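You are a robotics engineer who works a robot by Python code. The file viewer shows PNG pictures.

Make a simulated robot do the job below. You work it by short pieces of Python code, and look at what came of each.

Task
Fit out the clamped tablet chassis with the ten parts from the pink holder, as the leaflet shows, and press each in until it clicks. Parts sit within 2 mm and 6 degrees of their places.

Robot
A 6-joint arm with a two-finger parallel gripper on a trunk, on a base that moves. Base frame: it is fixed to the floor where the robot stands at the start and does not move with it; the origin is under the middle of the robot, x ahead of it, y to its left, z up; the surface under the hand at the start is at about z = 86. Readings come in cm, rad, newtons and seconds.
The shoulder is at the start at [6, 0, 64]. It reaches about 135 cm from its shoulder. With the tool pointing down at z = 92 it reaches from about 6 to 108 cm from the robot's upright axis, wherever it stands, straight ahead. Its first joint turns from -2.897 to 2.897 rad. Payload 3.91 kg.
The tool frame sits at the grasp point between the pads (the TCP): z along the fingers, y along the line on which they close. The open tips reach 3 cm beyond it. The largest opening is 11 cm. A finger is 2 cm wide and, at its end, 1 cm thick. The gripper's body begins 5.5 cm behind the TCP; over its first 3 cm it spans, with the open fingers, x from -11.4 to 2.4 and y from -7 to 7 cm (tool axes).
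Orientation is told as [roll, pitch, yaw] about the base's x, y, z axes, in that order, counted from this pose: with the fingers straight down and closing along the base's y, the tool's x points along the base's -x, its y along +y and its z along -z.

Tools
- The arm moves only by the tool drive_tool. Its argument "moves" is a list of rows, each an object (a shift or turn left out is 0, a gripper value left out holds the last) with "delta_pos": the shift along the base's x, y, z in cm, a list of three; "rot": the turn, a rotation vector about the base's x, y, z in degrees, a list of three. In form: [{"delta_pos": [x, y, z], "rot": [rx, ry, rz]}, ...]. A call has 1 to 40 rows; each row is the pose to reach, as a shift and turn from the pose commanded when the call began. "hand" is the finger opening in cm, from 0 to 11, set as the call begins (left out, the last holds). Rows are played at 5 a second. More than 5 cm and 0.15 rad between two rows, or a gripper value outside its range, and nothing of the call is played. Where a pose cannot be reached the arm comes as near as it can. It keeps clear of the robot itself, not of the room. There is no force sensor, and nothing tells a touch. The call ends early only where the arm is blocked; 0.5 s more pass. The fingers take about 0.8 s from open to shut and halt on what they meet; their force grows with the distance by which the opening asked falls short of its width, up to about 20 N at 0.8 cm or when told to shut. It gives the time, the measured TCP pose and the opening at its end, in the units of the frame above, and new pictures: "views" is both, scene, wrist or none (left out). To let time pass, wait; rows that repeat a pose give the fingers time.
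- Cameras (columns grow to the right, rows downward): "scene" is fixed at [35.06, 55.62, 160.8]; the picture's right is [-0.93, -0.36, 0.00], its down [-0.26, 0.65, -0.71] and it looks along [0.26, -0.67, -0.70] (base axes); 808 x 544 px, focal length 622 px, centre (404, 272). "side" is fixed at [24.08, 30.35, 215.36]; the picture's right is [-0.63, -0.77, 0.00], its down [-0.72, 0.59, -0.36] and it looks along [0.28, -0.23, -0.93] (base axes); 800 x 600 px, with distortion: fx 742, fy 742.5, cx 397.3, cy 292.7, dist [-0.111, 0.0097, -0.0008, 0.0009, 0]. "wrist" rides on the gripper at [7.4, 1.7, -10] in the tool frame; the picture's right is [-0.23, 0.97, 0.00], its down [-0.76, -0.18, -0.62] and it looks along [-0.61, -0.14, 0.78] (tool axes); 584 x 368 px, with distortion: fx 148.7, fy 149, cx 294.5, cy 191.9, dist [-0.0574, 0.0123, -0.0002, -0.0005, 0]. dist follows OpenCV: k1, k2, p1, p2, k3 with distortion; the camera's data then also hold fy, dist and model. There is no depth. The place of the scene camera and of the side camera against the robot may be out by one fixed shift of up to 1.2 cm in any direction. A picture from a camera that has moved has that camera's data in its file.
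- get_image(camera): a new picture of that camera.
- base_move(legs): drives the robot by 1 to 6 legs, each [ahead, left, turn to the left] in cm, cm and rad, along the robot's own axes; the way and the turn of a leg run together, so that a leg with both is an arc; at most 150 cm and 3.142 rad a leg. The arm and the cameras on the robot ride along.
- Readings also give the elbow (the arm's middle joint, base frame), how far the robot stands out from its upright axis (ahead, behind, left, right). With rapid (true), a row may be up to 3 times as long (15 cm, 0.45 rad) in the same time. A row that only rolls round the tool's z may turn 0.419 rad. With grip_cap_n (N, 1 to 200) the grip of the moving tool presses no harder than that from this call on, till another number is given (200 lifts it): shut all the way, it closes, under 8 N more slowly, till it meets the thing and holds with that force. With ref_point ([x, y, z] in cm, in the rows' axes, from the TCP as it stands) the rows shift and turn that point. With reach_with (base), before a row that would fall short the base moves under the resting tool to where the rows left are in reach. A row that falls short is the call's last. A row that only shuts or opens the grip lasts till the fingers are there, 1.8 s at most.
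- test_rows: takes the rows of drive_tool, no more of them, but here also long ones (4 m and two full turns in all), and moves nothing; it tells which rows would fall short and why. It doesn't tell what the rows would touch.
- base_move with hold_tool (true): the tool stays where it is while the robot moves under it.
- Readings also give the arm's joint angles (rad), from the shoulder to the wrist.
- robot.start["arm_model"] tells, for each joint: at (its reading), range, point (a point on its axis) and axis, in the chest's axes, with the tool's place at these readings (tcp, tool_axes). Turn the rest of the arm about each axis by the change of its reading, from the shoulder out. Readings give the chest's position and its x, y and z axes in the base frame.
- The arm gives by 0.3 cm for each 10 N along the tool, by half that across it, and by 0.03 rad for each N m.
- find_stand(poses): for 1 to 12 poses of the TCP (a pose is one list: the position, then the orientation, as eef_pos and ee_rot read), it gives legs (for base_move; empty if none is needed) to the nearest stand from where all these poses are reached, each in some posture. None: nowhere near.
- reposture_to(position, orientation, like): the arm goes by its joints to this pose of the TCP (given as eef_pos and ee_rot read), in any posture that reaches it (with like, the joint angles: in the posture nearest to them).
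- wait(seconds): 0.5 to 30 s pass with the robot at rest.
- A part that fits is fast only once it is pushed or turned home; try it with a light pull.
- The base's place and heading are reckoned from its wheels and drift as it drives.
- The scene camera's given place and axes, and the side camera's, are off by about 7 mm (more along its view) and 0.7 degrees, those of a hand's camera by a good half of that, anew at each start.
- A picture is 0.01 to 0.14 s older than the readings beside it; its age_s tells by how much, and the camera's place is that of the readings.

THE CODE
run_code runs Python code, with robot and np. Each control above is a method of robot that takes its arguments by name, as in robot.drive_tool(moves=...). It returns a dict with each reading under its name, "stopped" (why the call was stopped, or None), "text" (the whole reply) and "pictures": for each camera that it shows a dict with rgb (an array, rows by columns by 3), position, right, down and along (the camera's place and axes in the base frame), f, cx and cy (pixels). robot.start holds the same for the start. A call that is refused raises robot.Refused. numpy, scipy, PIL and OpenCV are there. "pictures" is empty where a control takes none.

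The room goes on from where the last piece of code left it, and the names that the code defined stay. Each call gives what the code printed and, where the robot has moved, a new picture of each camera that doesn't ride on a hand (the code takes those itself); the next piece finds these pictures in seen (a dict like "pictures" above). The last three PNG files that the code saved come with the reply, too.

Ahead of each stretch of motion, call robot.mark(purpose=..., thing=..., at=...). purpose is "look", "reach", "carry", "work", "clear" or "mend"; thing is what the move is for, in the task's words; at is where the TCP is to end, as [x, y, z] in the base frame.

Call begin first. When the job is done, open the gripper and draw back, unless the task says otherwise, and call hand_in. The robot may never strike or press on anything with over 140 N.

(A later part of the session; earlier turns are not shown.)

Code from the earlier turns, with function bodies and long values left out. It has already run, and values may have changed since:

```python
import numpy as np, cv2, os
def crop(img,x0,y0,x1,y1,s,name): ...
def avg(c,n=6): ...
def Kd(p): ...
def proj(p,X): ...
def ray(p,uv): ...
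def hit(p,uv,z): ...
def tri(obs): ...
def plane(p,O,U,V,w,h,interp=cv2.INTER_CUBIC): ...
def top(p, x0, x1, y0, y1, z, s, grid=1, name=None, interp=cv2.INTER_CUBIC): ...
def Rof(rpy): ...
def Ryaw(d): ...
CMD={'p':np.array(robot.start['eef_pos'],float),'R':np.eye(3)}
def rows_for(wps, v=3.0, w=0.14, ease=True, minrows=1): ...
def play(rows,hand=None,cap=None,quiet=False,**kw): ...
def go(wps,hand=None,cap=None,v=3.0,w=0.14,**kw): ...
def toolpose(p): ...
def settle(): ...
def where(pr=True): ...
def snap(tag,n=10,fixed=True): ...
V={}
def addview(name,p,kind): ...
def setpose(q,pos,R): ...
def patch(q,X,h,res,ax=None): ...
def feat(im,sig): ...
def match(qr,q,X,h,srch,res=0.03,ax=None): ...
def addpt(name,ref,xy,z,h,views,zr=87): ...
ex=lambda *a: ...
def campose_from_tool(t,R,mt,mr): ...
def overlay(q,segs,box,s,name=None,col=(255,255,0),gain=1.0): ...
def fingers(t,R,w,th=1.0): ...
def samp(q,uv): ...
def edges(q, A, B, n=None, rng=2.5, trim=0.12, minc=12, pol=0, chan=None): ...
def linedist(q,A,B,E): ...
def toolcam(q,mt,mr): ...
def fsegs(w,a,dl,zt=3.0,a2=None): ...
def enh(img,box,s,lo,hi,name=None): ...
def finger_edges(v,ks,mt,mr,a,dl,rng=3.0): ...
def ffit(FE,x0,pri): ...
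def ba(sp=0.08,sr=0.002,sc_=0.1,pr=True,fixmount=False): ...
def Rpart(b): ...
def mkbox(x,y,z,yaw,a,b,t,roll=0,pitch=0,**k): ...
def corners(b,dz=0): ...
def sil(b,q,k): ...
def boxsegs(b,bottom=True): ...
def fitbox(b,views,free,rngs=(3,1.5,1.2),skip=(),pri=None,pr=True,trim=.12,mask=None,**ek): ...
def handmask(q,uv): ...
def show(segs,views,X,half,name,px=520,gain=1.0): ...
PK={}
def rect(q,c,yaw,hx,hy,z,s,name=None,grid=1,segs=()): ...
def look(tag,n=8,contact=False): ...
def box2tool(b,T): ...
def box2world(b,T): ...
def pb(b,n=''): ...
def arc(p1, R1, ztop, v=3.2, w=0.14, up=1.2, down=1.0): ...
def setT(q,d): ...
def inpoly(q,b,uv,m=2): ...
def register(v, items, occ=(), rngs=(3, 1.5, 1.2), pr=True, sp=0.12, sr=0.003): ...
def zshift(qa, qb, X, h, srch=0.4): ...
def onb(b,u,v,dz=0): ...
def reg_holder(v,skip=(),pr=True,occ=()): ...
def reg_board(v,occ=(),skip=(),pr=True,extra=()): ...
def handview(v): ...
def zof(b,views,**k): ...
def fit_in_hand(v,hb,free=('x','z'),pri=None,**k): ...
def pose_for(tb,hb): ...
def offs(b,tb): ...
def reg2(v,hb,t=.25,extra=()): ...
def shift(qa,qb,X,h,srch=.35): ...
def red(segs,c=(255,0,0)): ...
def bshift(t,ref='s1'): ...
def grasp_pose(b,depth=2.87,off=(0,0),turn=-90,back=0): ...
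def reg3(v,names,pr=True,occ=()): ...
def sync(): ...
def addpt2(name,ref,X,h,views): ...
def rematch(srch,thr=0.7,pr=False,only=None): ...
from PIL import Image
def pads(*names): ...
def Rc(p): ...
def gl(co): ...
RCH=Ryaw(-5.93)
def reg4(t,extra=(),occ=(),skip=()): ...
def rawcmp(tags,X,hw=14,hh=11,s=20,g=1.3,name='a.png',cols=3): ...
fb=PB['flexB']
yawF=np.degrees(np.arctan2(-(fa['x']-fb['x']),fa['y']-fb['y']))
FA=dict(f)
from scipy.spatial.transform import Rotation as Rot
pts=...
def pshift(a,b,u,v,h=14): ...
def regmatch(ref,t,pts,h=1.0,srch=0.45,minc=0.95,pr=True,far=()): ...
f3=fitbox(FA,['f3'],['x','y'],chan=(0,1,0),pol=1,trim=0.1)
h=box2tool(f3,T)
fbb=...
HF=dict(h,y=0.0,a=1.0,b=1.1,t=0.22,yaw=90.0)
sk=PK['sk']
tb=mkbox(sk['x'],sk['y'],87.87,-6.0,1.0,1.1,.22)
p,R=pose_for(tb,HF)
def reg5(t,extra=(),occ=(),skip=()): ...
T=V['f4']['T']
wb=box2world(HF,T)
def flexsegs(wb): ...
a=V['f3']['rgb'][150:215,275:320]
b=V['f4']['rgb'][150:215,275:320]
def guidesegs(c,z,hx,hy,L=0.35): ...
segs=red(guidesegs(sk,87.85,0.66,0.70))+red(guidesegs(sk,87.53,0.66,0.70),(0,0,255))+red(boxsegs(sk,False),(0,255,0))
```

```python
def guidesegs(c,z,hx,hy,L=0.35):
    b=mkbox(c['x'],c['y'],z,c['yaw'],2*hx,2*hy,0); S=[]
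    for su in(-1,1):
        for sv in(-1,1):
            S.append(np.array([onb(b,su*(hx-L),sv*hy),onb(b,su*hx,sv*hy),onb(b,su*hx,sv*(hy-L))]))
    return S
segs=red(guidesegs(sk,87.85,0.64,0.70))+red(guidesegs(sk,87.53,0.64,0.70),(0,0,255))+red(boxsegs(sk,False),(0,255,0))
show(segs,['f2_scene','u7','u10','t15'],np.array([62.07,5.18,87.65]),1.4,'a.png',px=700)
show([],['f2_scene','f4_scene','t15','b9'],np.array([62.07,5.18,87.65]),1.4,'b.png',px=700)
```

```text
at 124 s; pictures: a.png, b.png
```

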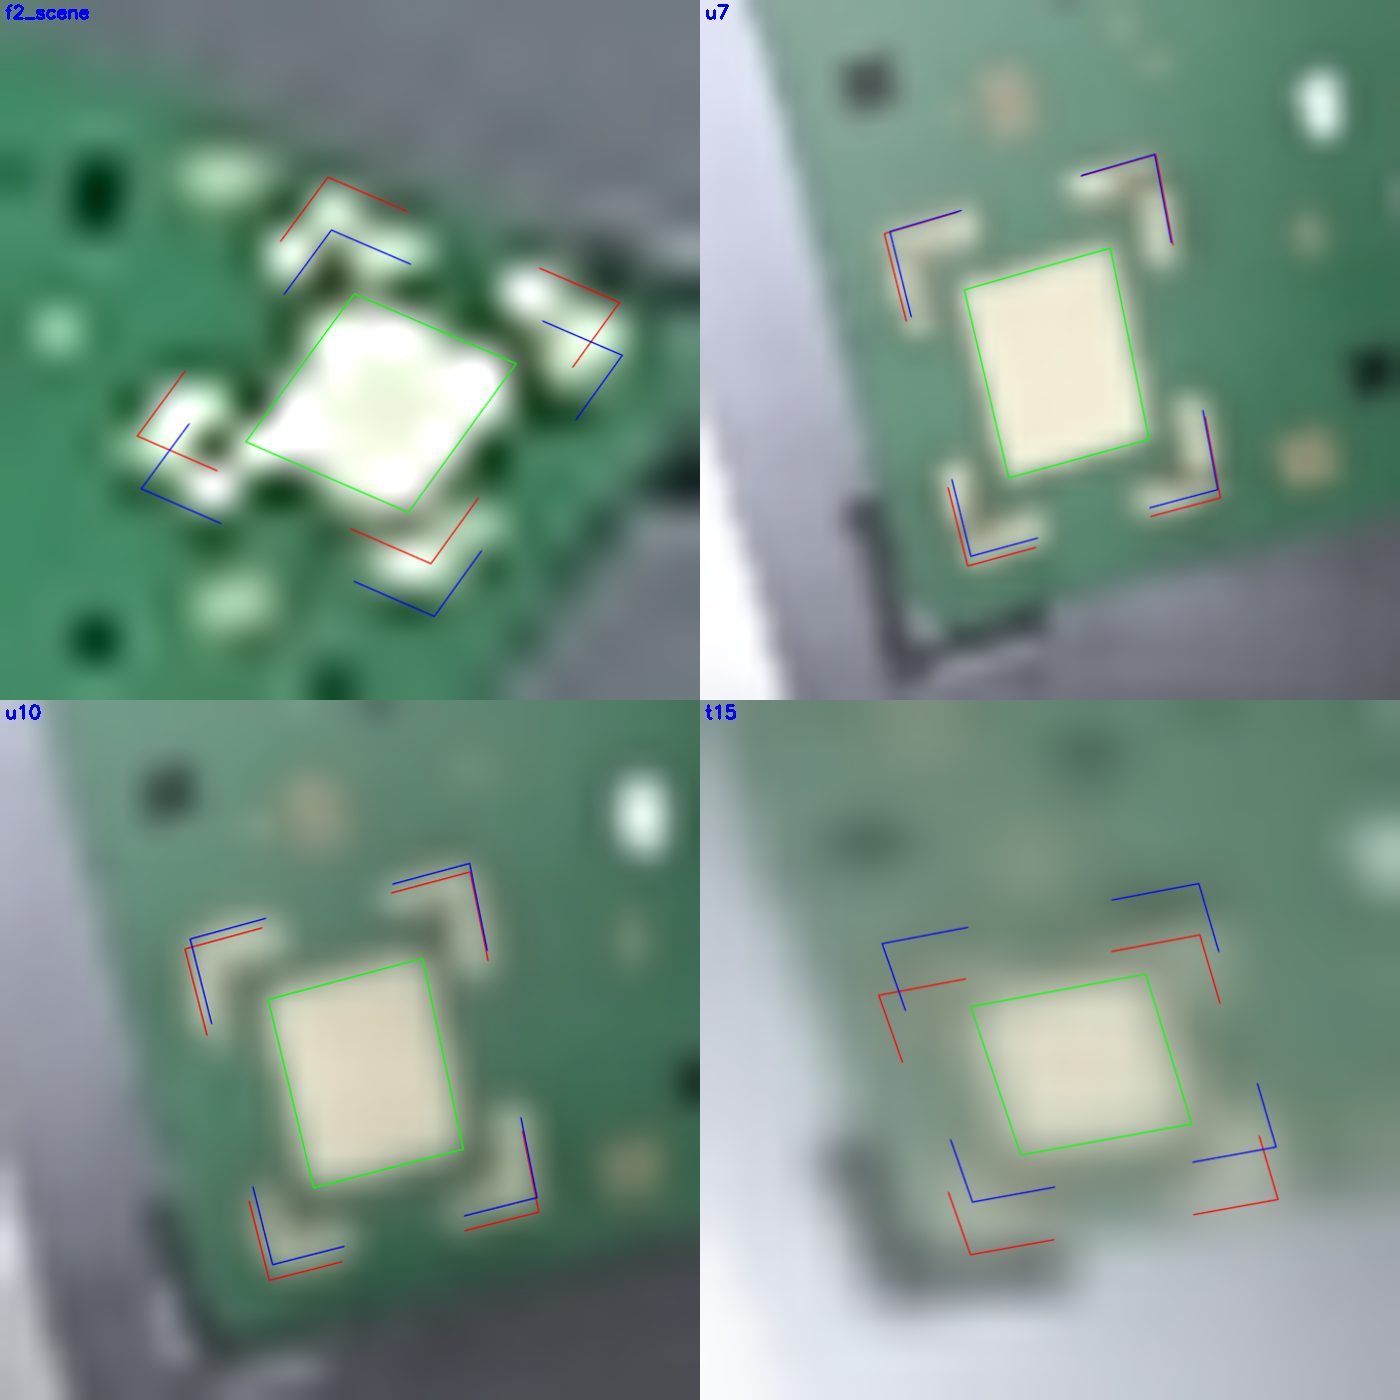

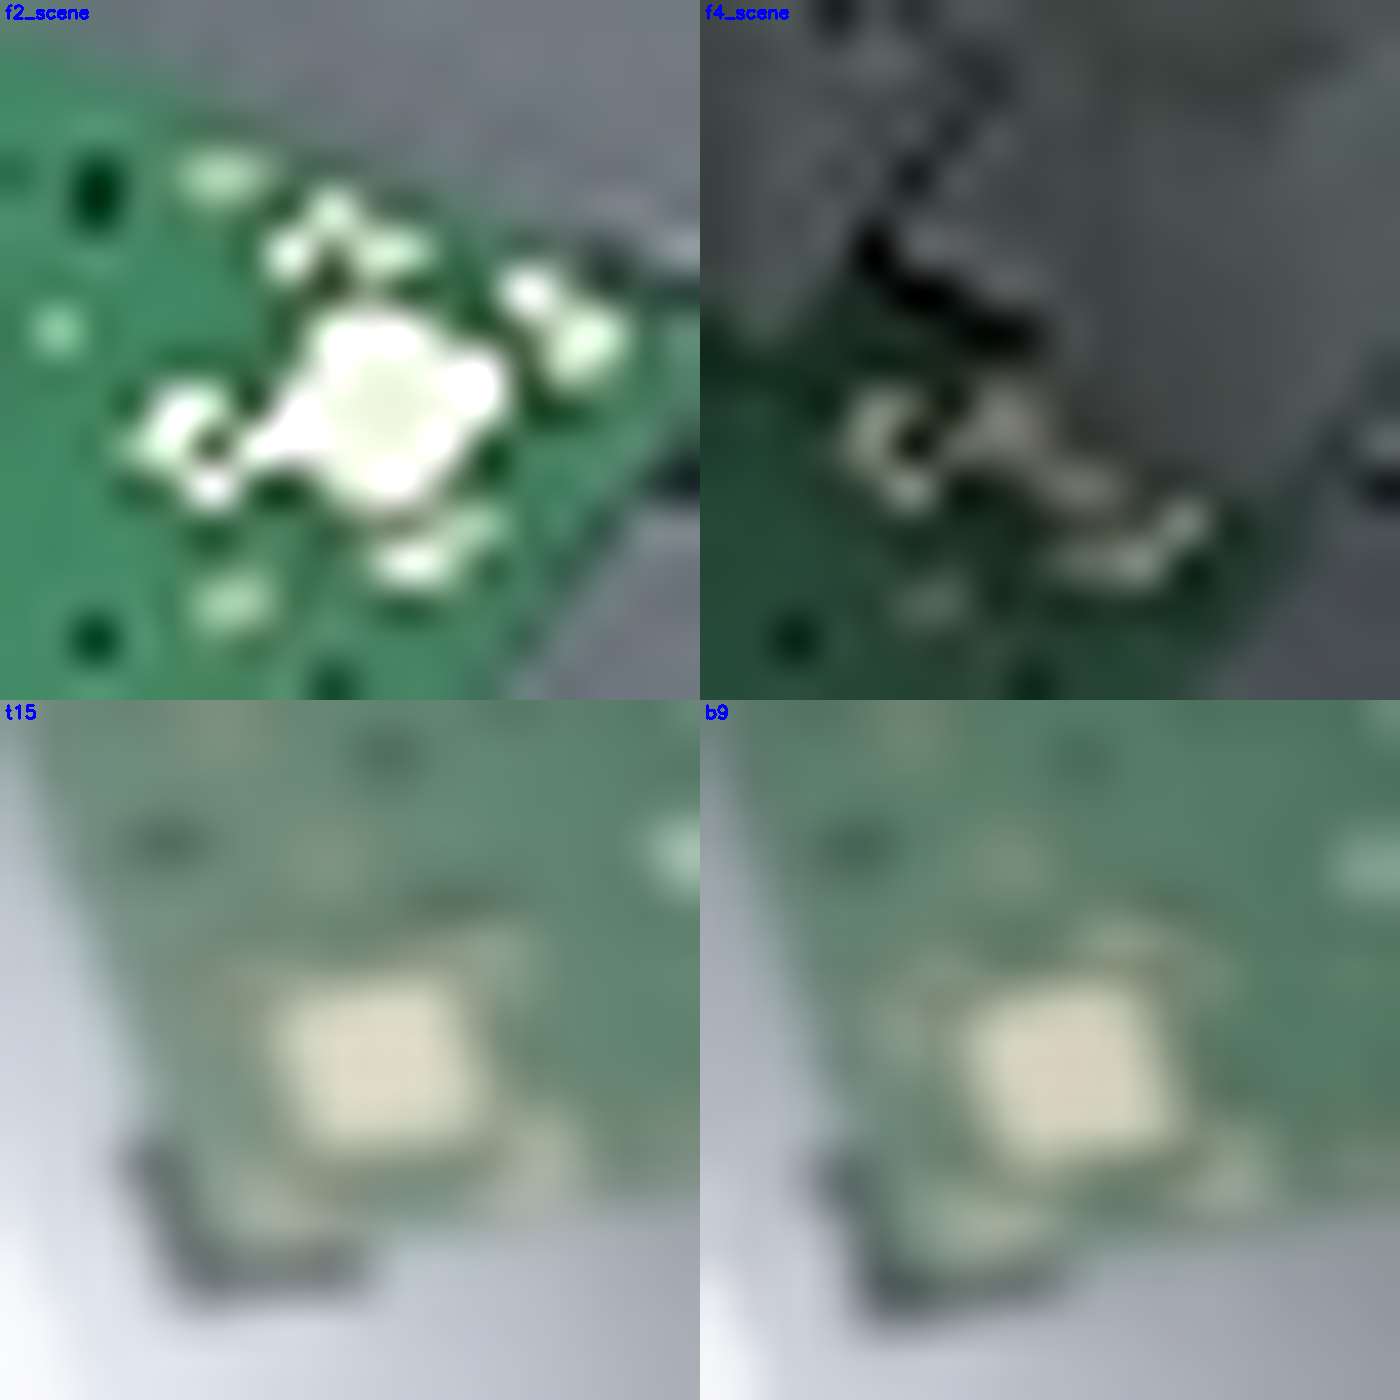

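```python
tb=mkbox(sk['x'],sk['y'],88.06,-6.0,1.0,1.1,.22)
d,_=offs(wb,tb)
go([(CMD['p']+d,CMD['R'])],v=0.6)
look('f5')
reg5('f5',extra=pads('cam','spR'),occ=[box2world(HF,V['f5']['T'])])
T=V['f5']['T']; wb=box2world(HF,T); pb(wb); offs(wb,tb)
show(red(flexsegs(wb))+red(guidesegs(sk,87.78,0.62,0.68),(0,255,0)),['f5','f5_scene'],np.array([62.0,4.8,87.9]),2.2,'a.png',px=800,gain=1.6)
show([],['f5','f5_scene'],np.array([62.0,4.8,87.9]),2.2,'b.png',px=800,gain=1.8)
```

```text
to go [-0.089 -0.067 -0.832] deg [ 0.27 -0.16 -0.08]
t 124.9 pos [61.95, 5.23, 91.03] err [-0.12  0.15  0.23] rerr [-0.001  0.001  0.003] w 0.97 stop None
settled [62.015  5.098 91.007] err [-0.053  0.018  0.204] rerr [-0.0006  0.0051  0.0005]
f5 T [62.069  5.099 90.942] d [ 0.053  0.002 -0.065] [-0.0005 -0.0021  0.0016] vs cmd [0.001 0.02  0.139] [-0.0011  0.003   0.0021] sd [0.01  0.012 0.02 ]
    bd1:37/0.07 bd2:10/-0.54 bd3:37/0.21 cc0:5/-0.19 cc1:8/0.16 cc2:4/-0.01 cc3:8/0.08 kc0:10/-0.12 kc1:9/-0.29 kc2:9/-0.31 kc3:9/-0.16 cam0:6/-0.10 cam2:5/0.05 cam3:4/-0.02 spR0:16/-0.03 spR1:6/0.12 spR2:8/-0.07
 x=62.057 y=5.179 z=88.077 yaw=-5.878 roll=-0.080 pitch=0.163 a=1.000 b=1.100 t=0.220
to go [ 0.016  0.001 -0.017] deg [ 0.06 -0.17 -0.12]
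at 125 s; pictures: scene, side, a.png, b.png
```

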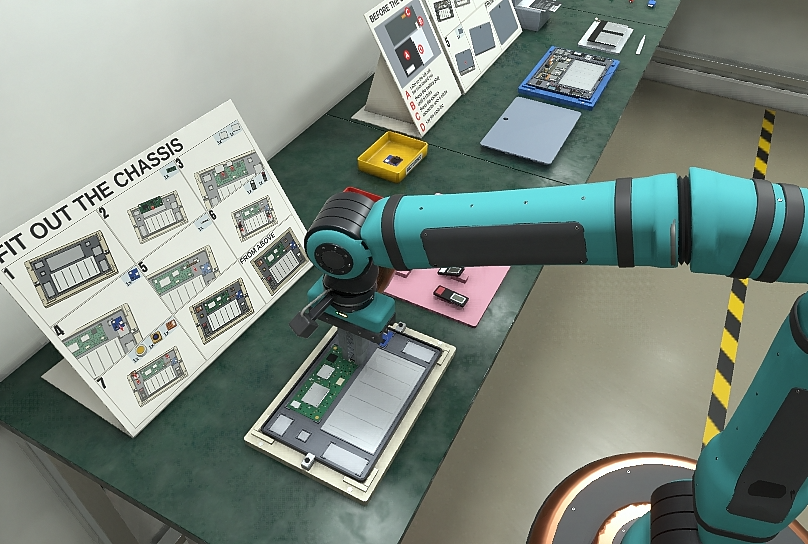

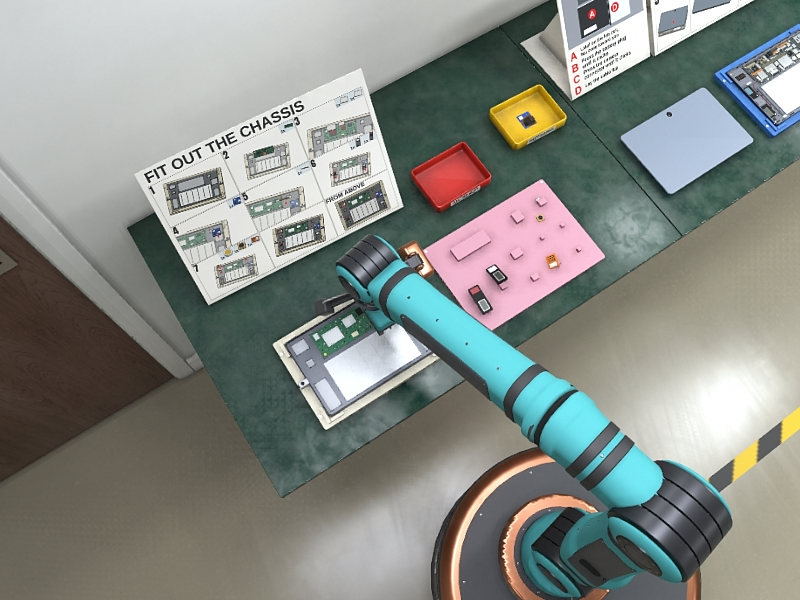

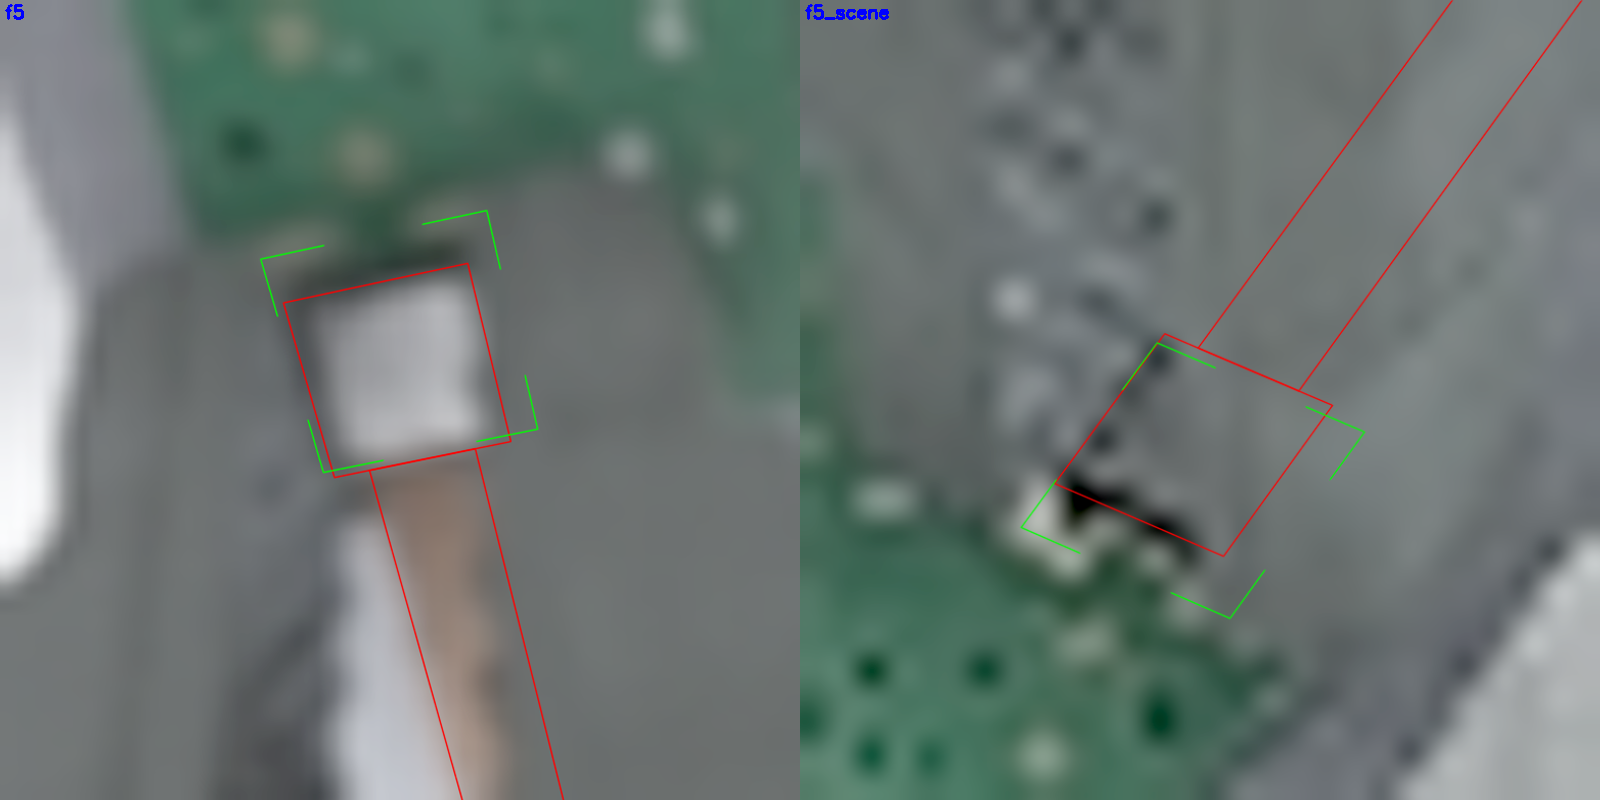

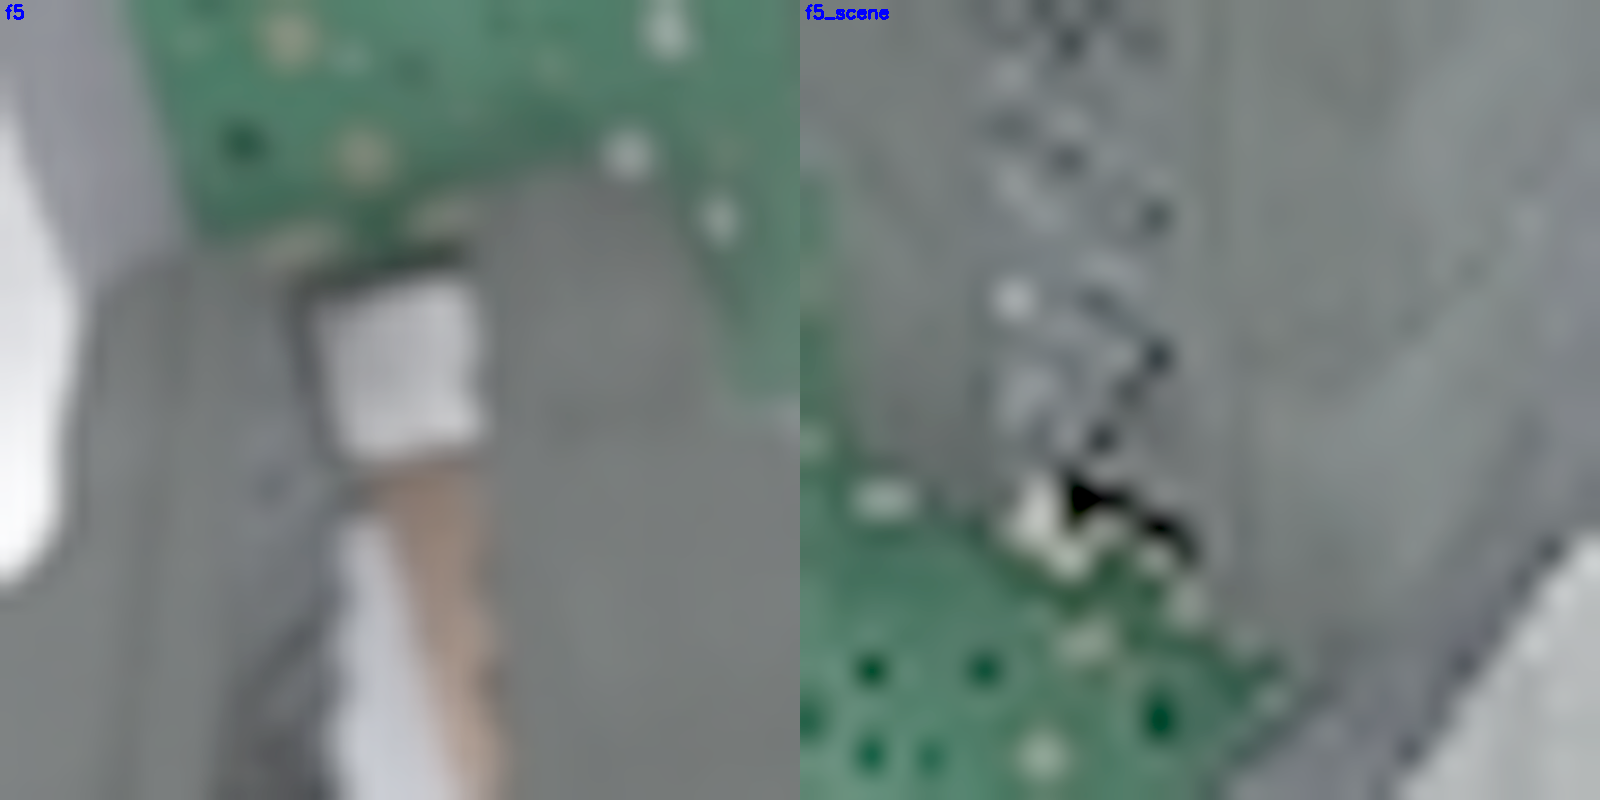

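```python
robot.mark(purpose='clear',thing='flex cable',at=[float(v) for v in CMD['p']])
play([(CMD['p'],CMD['R'])],hand=2.4)
look('f6')
reg5('f6',extra=pads('cam','spR'))
fA6=fitbox(dict(FA,x=sk['x'],y=sk['y'],z=87.98),['f6','f6_scene'],['x','y','z'],chan=(0,1,0),pol=1,trim=0.1)
fB6=fitbox(dict(FA,x=61.56,y=0.28,z=87.9),['f6'],['x','y'],chan=(0,1,0),pol=1,trim=0.1)
show(red(boxsegs(fA6,False)+boxsegs(fB6,False))+red(guidesegs(sk,87.78,0.62,0.68),(0,255,0)),['f6','f6_scene'],np.array([61.9,3.2,87.9]),3.4,'a.png',px=800,gain=1.3)
```

```text
t 125.5 pos [62.0, 5.35, 90.97] err [-0.07  0.27  0.17] rerr [-0.001  0.001  0.003] w 2.36 stop None
settled [61.942  5.194 90.946] err [-0.126  0.114  0.142] rerr [-0.0018  0.005   0.0012]
f6 T [62.025  5.158 90.91 ] d [ 0.083 -0.035 -0.036] [-0.0003 -0.0011  0.0011] vs cmd [-0.043  0.079  0.106] [-0.0021  0.0039  0.0023] sd [0.011 0.013 0.023]
    bd1:40/0.10 bd2:4/-0.07 bd3:37/0.06 cc0:5/0.00 cc1:8/0.12 cc2:4/-0.01 cc3:8/0.15 kc0:10/-0.15 kc1:6/-0.26 kc2:8/-0.22 kc3:9/-0.33 spR0:8/-0.06 spR1:6/0.03
x=62.060±0.010 y=5.172±0.024 z=87.946±0.043
    f60:5/-0.01 f61:5/0.01 f62:5/-0.11 f63:5/-0.01 f6_scene0:3/-0.15 f6_scene1:3/-0.08 f6_scene2:2/-0.06 f6_scene3:3/-0.04
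x=61.534±0.010 y=0.228±0.014
    f60:4/0.03 f61:4/0.07 f62:4/0.01 f63:4/0.09
at 126 s; pictures: scene, side, a.png
```

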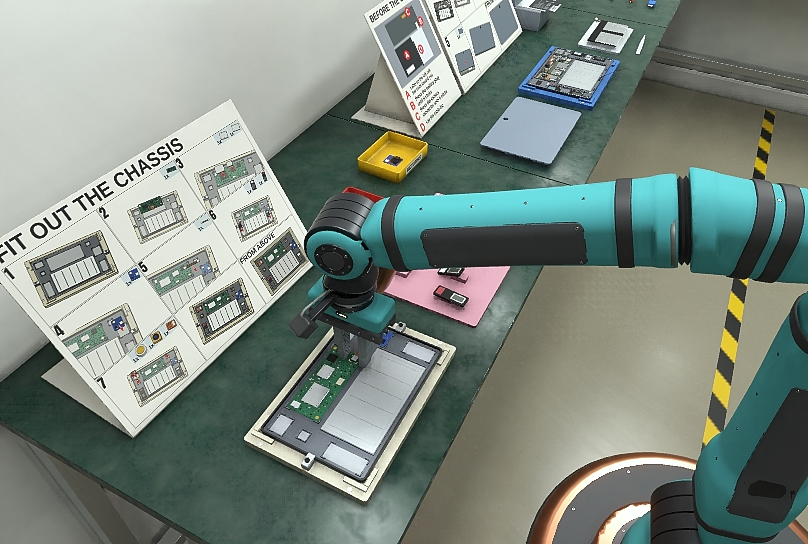

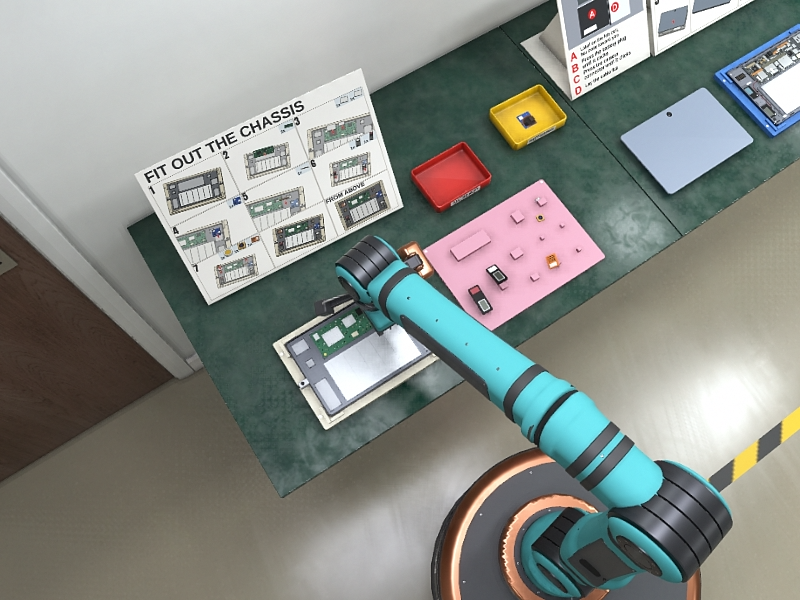

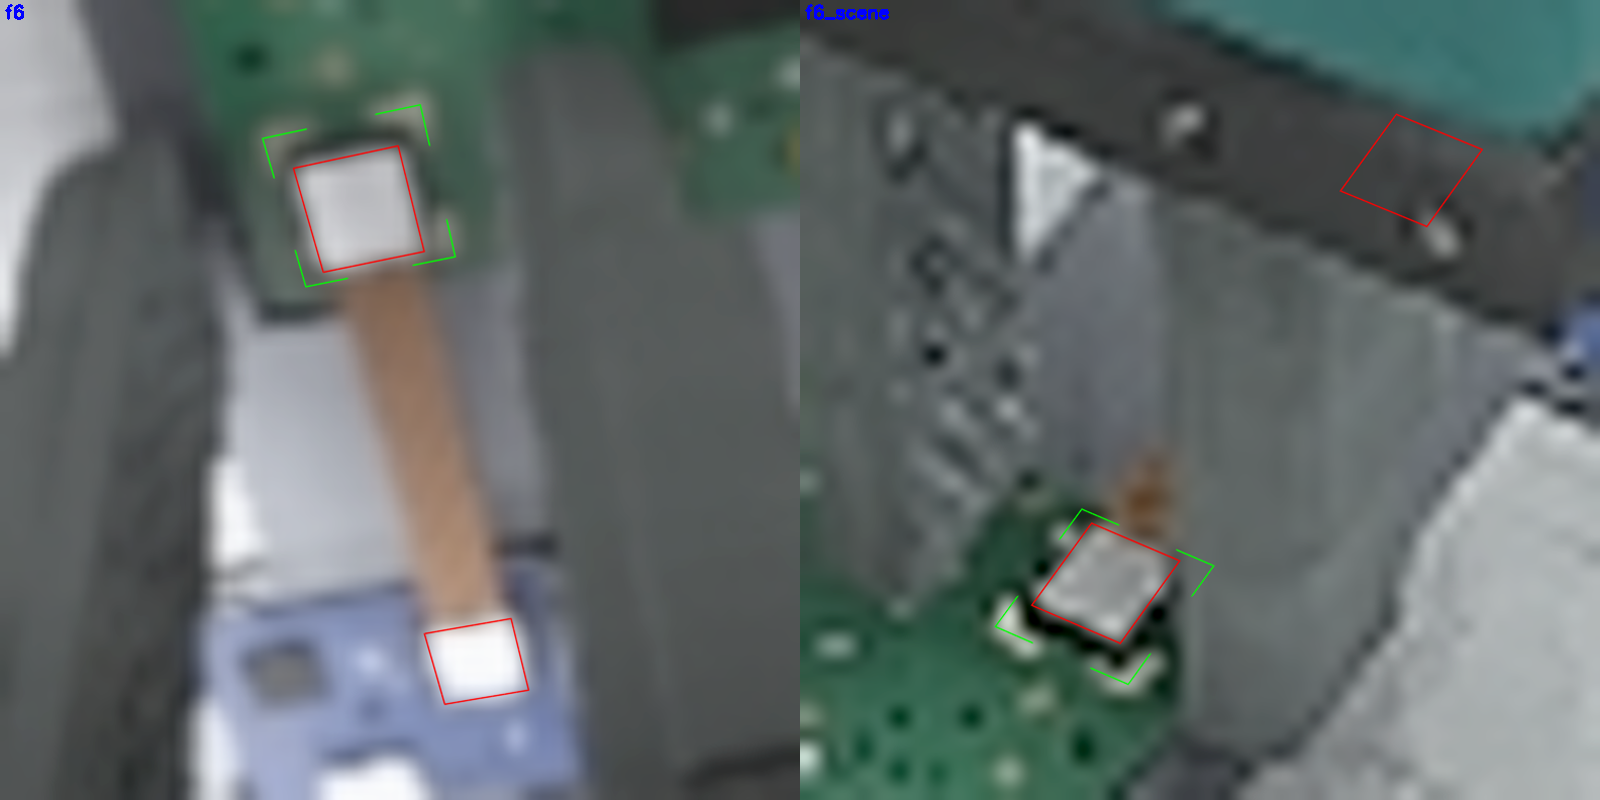

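```python
mid=np.array([61.80,2.71,0]); Ry=Ryaw(-5.95)
robot.mark(purpose='work',thing='flex cable',at=[61.8,2.71,90.9])
p0=CMD['p'].copy()
play([(p0+np.array([0,0,0.8]),CMD['R'])])
rows=[]
n=8
for k in range(1,n+1):
    u=k/n; s=u*u*(3-2*u)*0.5+0.5*u
    z=(1-u)*(p0[2]+0.8)+u*91.6+0.7*np.sin(np.pi*u)
    rows.append((np.array([p0[0]+(mid[0]+0.05-p0[0])*s,p0[1]+(mid[1]-p0[1])*s,z]),Ryaw(-96+90.05*s)))
print([round(float(np.degrees(Rot.from_matrix(rows[i+1][1]@rows[i][1].T).magnitude())),1) for i in range(n-1)])
try:
    go([rows[3],rows[-1]],hand=4.25,cap=200,v=1.5)
except Exception as e: print(e)
look('f7')
reg5('f7',extra=pads('cam','spR')+[('sk2',PK['ch2'],dict(chan=(0,0,1),pol=-1,trim=0.1))])
T=V['f7']['T']; print(RCH.T@(T[0]-mid))
show(red(fingers(*T,V['f7']['w']+.1))+red(boxsegs(fA6,False)+boxsegs(fB6,False),(0,255,0)),['f7','f7_scene'],np.array([61.8,2.7,87.9]),4,'a.png',px=800,gain=1.2)
Image.fromarray(V['f7']['rgb']).resize((1168,736),Image.LANCZOS).save('b.png')
```

```text
t 126.2 pos [61.98, 5.23, 91.71] err [-0.09  0.15  0.11] rerr [-0.002  0.002  0.003] w 2.36 stop None
[10.7, 12.8, 13.9, 13.9, 12.8, 10.7, 7.6]
t 129.0 pos [61.73, 2.8, 91.99] err [-0.12  0.09  0.39] rerr [ 0.003 -0.001 -0.   ] w 4.26 stop None
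settled [61.831  2.646 91.79 ] err [-0.019 -0.064  0.19 ] rerr [ 0.0017 -0.0016 -0.0002]
f7 T [61.801  2.648 91.791] d [-0.03   0.002  0.001] [-0.0064  0.0056 -0.0047] vs cmd [-0.049 -0.062  0.191] [-0.0047  0.004  -0.0049] sd [0.012 0.011 0.013]
    bd0:35/0.20 bd1:40/-0.20 bd2:22/-0.35 bd3:27/0.07 wc0:5/0.17 wc1:4/0.08 wc2:5/-0.02 wc3:4/-0.04 cc0:4/-0.03 cc1:6/0.33 cc2:3/0.22 cc3:6/-0.03 cam0:4/-0.24 cam1:5/-0.05 cam2:4/0.17 cam3:5/-0.07 spR0:36/-0.16 spR1:15/-0.20 spR2:35/-0.18 spR3:12/0.00 sk20:5/0.01 sk21:5/0.09 sk22:5/-0.10 sk23:5/-0.07
[ 7.15920176e-03 -6.17434325e-02  9.17906815e+01]
at 129 s; pictures: scene, side, a.png, b.png
```

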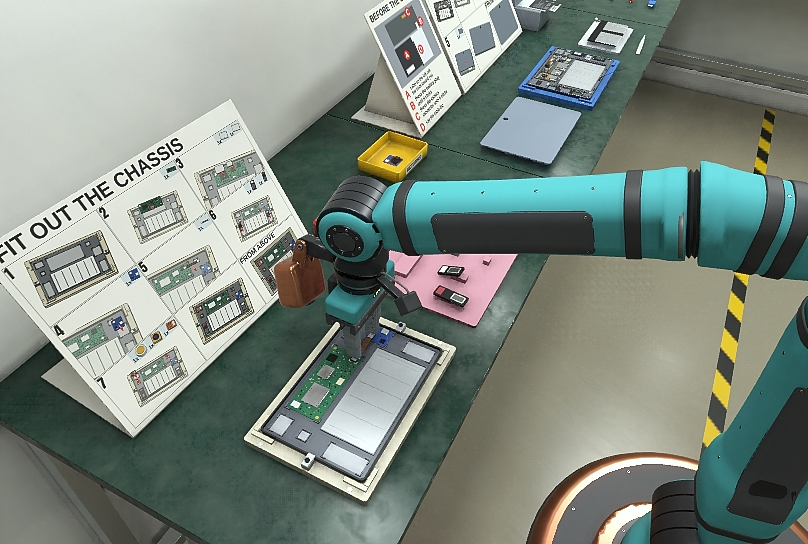

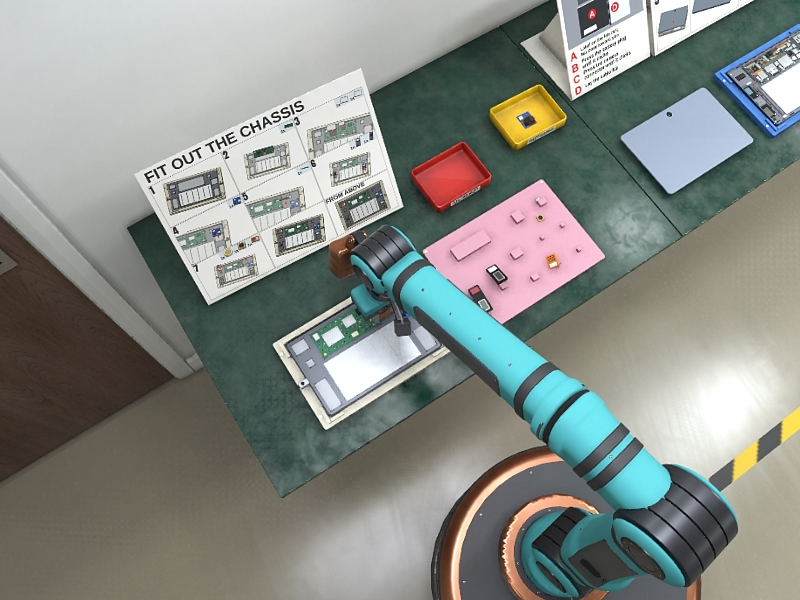

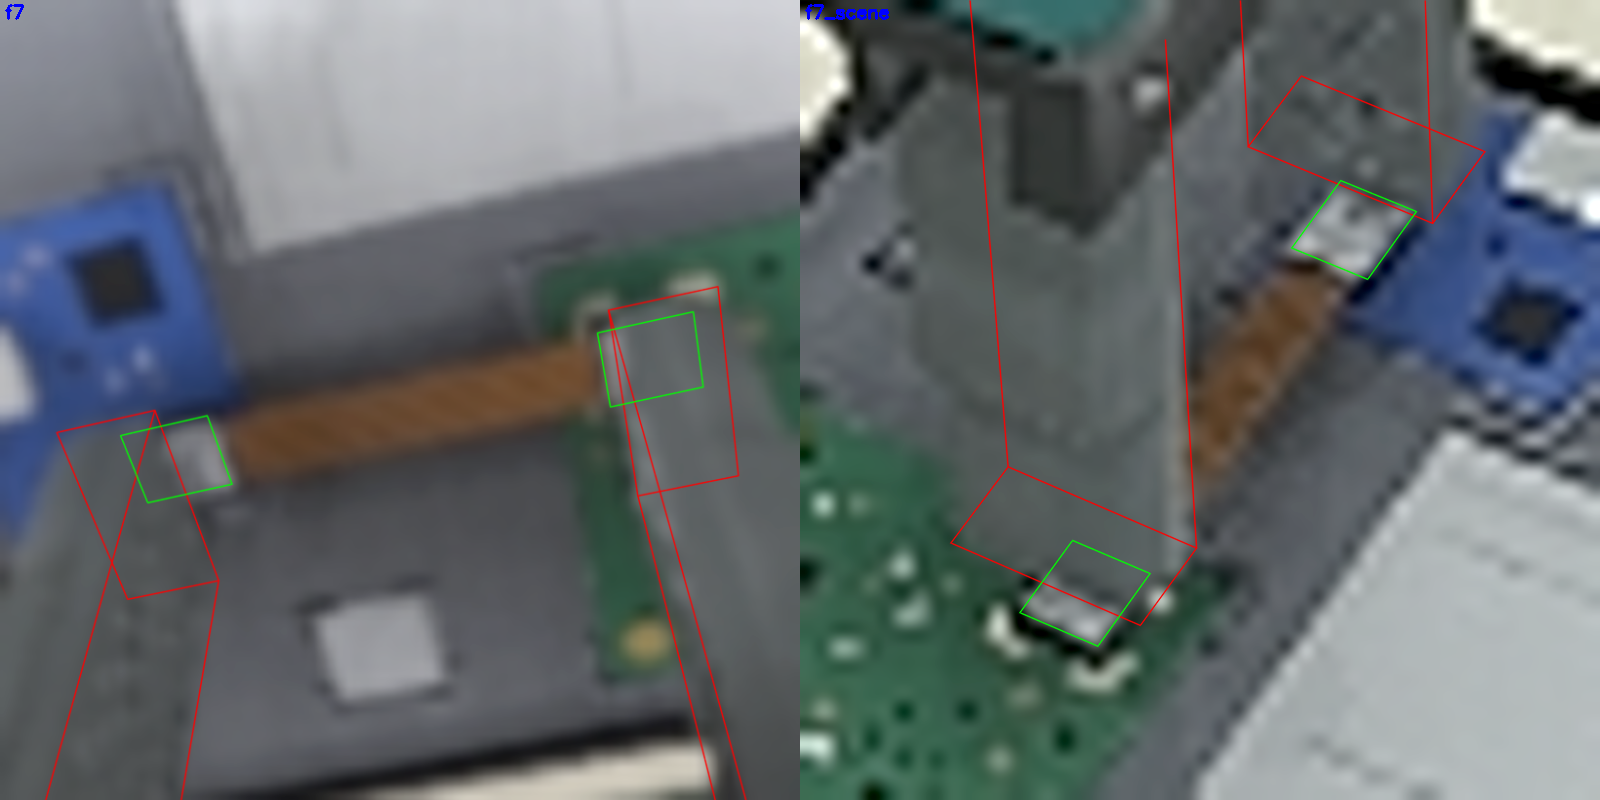

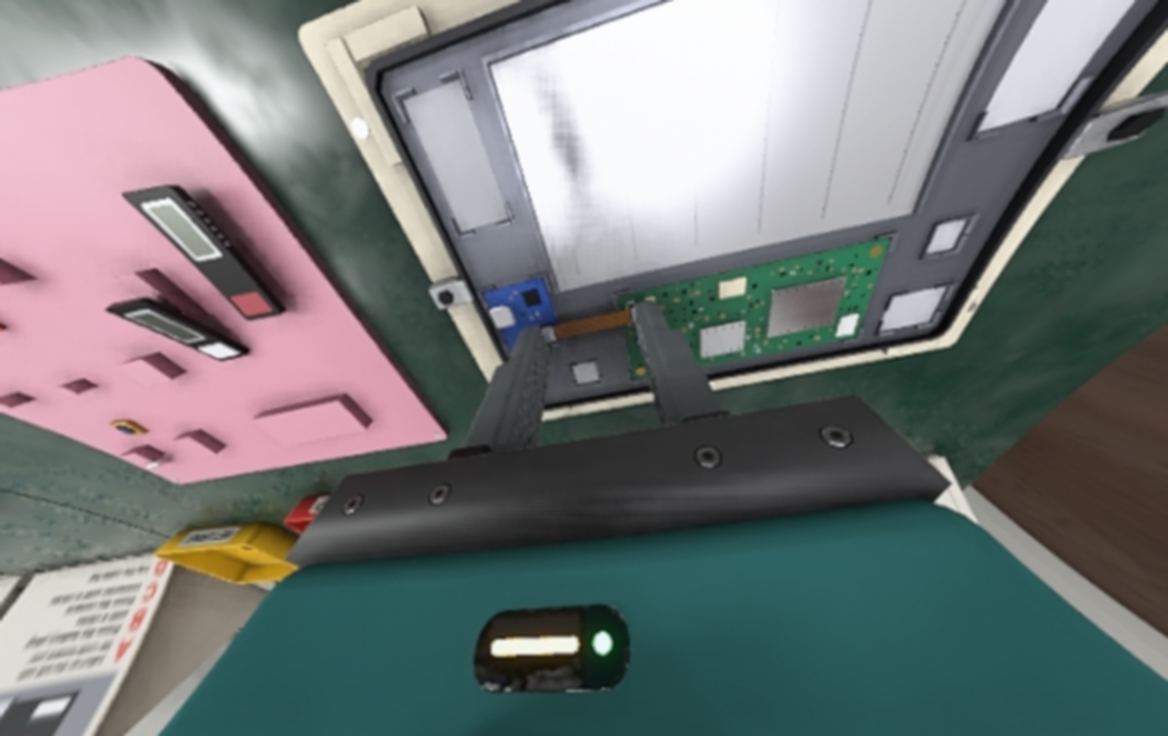

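```python
x,y=CMD['p'][0],CMD['p'][1]+0.05
Ry=CMD['R']
play([(np.array([x,y,z]),Ry) for z in (91.2,90.9,90.6,90.3,90.05)])
look('f8',contact=True)
EXB=pads('cam','spR')+[('ch2',PK['ch2'],dict(chan=(0,0,1),pol=-1,trim=0.1))]
reg5('f8',extra=EXB)
play([(np.array([x,y,z]),Ry) for z in (91.0,91.6)])
look('f9'); reg5('f9',extra=EXB)
rawcmp(['f7_scene','f8_scene','f9_scene'],[61.8,2.7,87.9],hw=20,hh=20,s=14)
for n,X in [('A',[62.1,5.5,87.9]),('B',[61.54,0.27,87.9]),('strip',[61.7,1.5,87.85])]:
    print(n,shift(V['f7_scene'],V['f9_scene'],np.array(X),0.6))
for t in ['f7','f8','f9']: bshift(t)
show([],['f7','f8','f9'],np.array([61.8,2.7,87.9]),3.6,'b.png',px=700,gain=1.3)
```

```text
t 130.3 pos [61.78, 2.73, 90.9] err [-0.07 -0.03  0.85] rerr [-0.    -0.004 -0.003] w 4.19 stop None
settled [61.724  2.698 90.877] err [-0.126 -0.062  0.827] rerr [-0.0012 -0.0029 -0.0041]
f8 T [61.84   2.643 90.886] d [ 0.116 -0.056  0.009] [-0.0066  0.0067 -0.0046] vs cmd [-0.01  -0.117  0.836] [-0.0078  0.0038 -0.0087] sd [0.01  0.01  0.012]
    bd0:37/0.19 bd1:40/-0.24 bd2:22/-0.64 bd3:27/0.04 wc0:5/0.18 wc1:5/0.12 wc2:5/0.00 wc3:4/-0.00 cc0:4/-0.12 cc1:7/0.33 cc2:4/0.15 cc3:6/-0.07 cam0:4/-0.27 cam1:6/-0.08 cam2:4/0.30 cam3:5/0.09 spR0:39/-0.19 spR1:16/-0.21 spR2:38/-0.19 spR3:13/-0.04 ch20:5/-0.04 ch21:5/0.07 ch22:5/-0.13 ch23:5/-0.13
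t 131.0 pos [61.74, 2.81, 91.82] err [-0.11  0.05  0.22] rerr [ 0.004 -0.001 -0.003] w 4.23 stop None
settled [61.771  2.824 91.736] err [-0.079  0.064  0.136] rerr [ 0.0021 -0.0025 -0.0038]
f9 T [61.801  2.723 91.77 ] d [ 0.03  -0.101  0.034] [-0.007   0.0063 -0.0041] vs cmd [-0.049 -0.037  0.17 ] [-0.0049  0.0038 -0.0079] sd [0.012 0.011 0.013]
    bd0:35/0.14 bd1:40/-0.24 bd2:22/-0.42 bd3:27/0.10 wc0:5/0.19 wc1:4/0.23 wc2:5/-0.09 wc3:4/0.02 cc0:4/-0.10 cc1:6/0.32 cc2:3/0.23 cc3:6/-0.03 cam0:4/-0.26 cam1:5/-0.20 cam2:4/0.23 cam3:5/-0.04 spR0:36/-0.16 spR1:15/-0.24 spR2:35/-0.19 spR3:12/0.03 ch20:5/-0.02 ch21:5/0.08 ch22:5/-0.18 ch23:5/-0.10
A -0.043  0.060 (0.77)
B -0.067  0.117 (0.93)
strip -0.019  0.049 (0.82)
f7    0.012 -0.004 (0.99)| 0.006 -0.002 (0.99)|-0.008  0.009 (0.99)| 0.103 -0.140 (0.51)
f8    0.012 -0.005 (0.99)| 0.008 -0.002 (0.99)|-0.009  0.018 (0.98)|   None            
f9    0.012 -0.004 (0.99)| 0.007 -0.001 (0.99)|-0.008  0.010 (0.99)| 0.013 -0.049 (0.41)
at 131 s; pictures: scene, side, a.png, b.png
```

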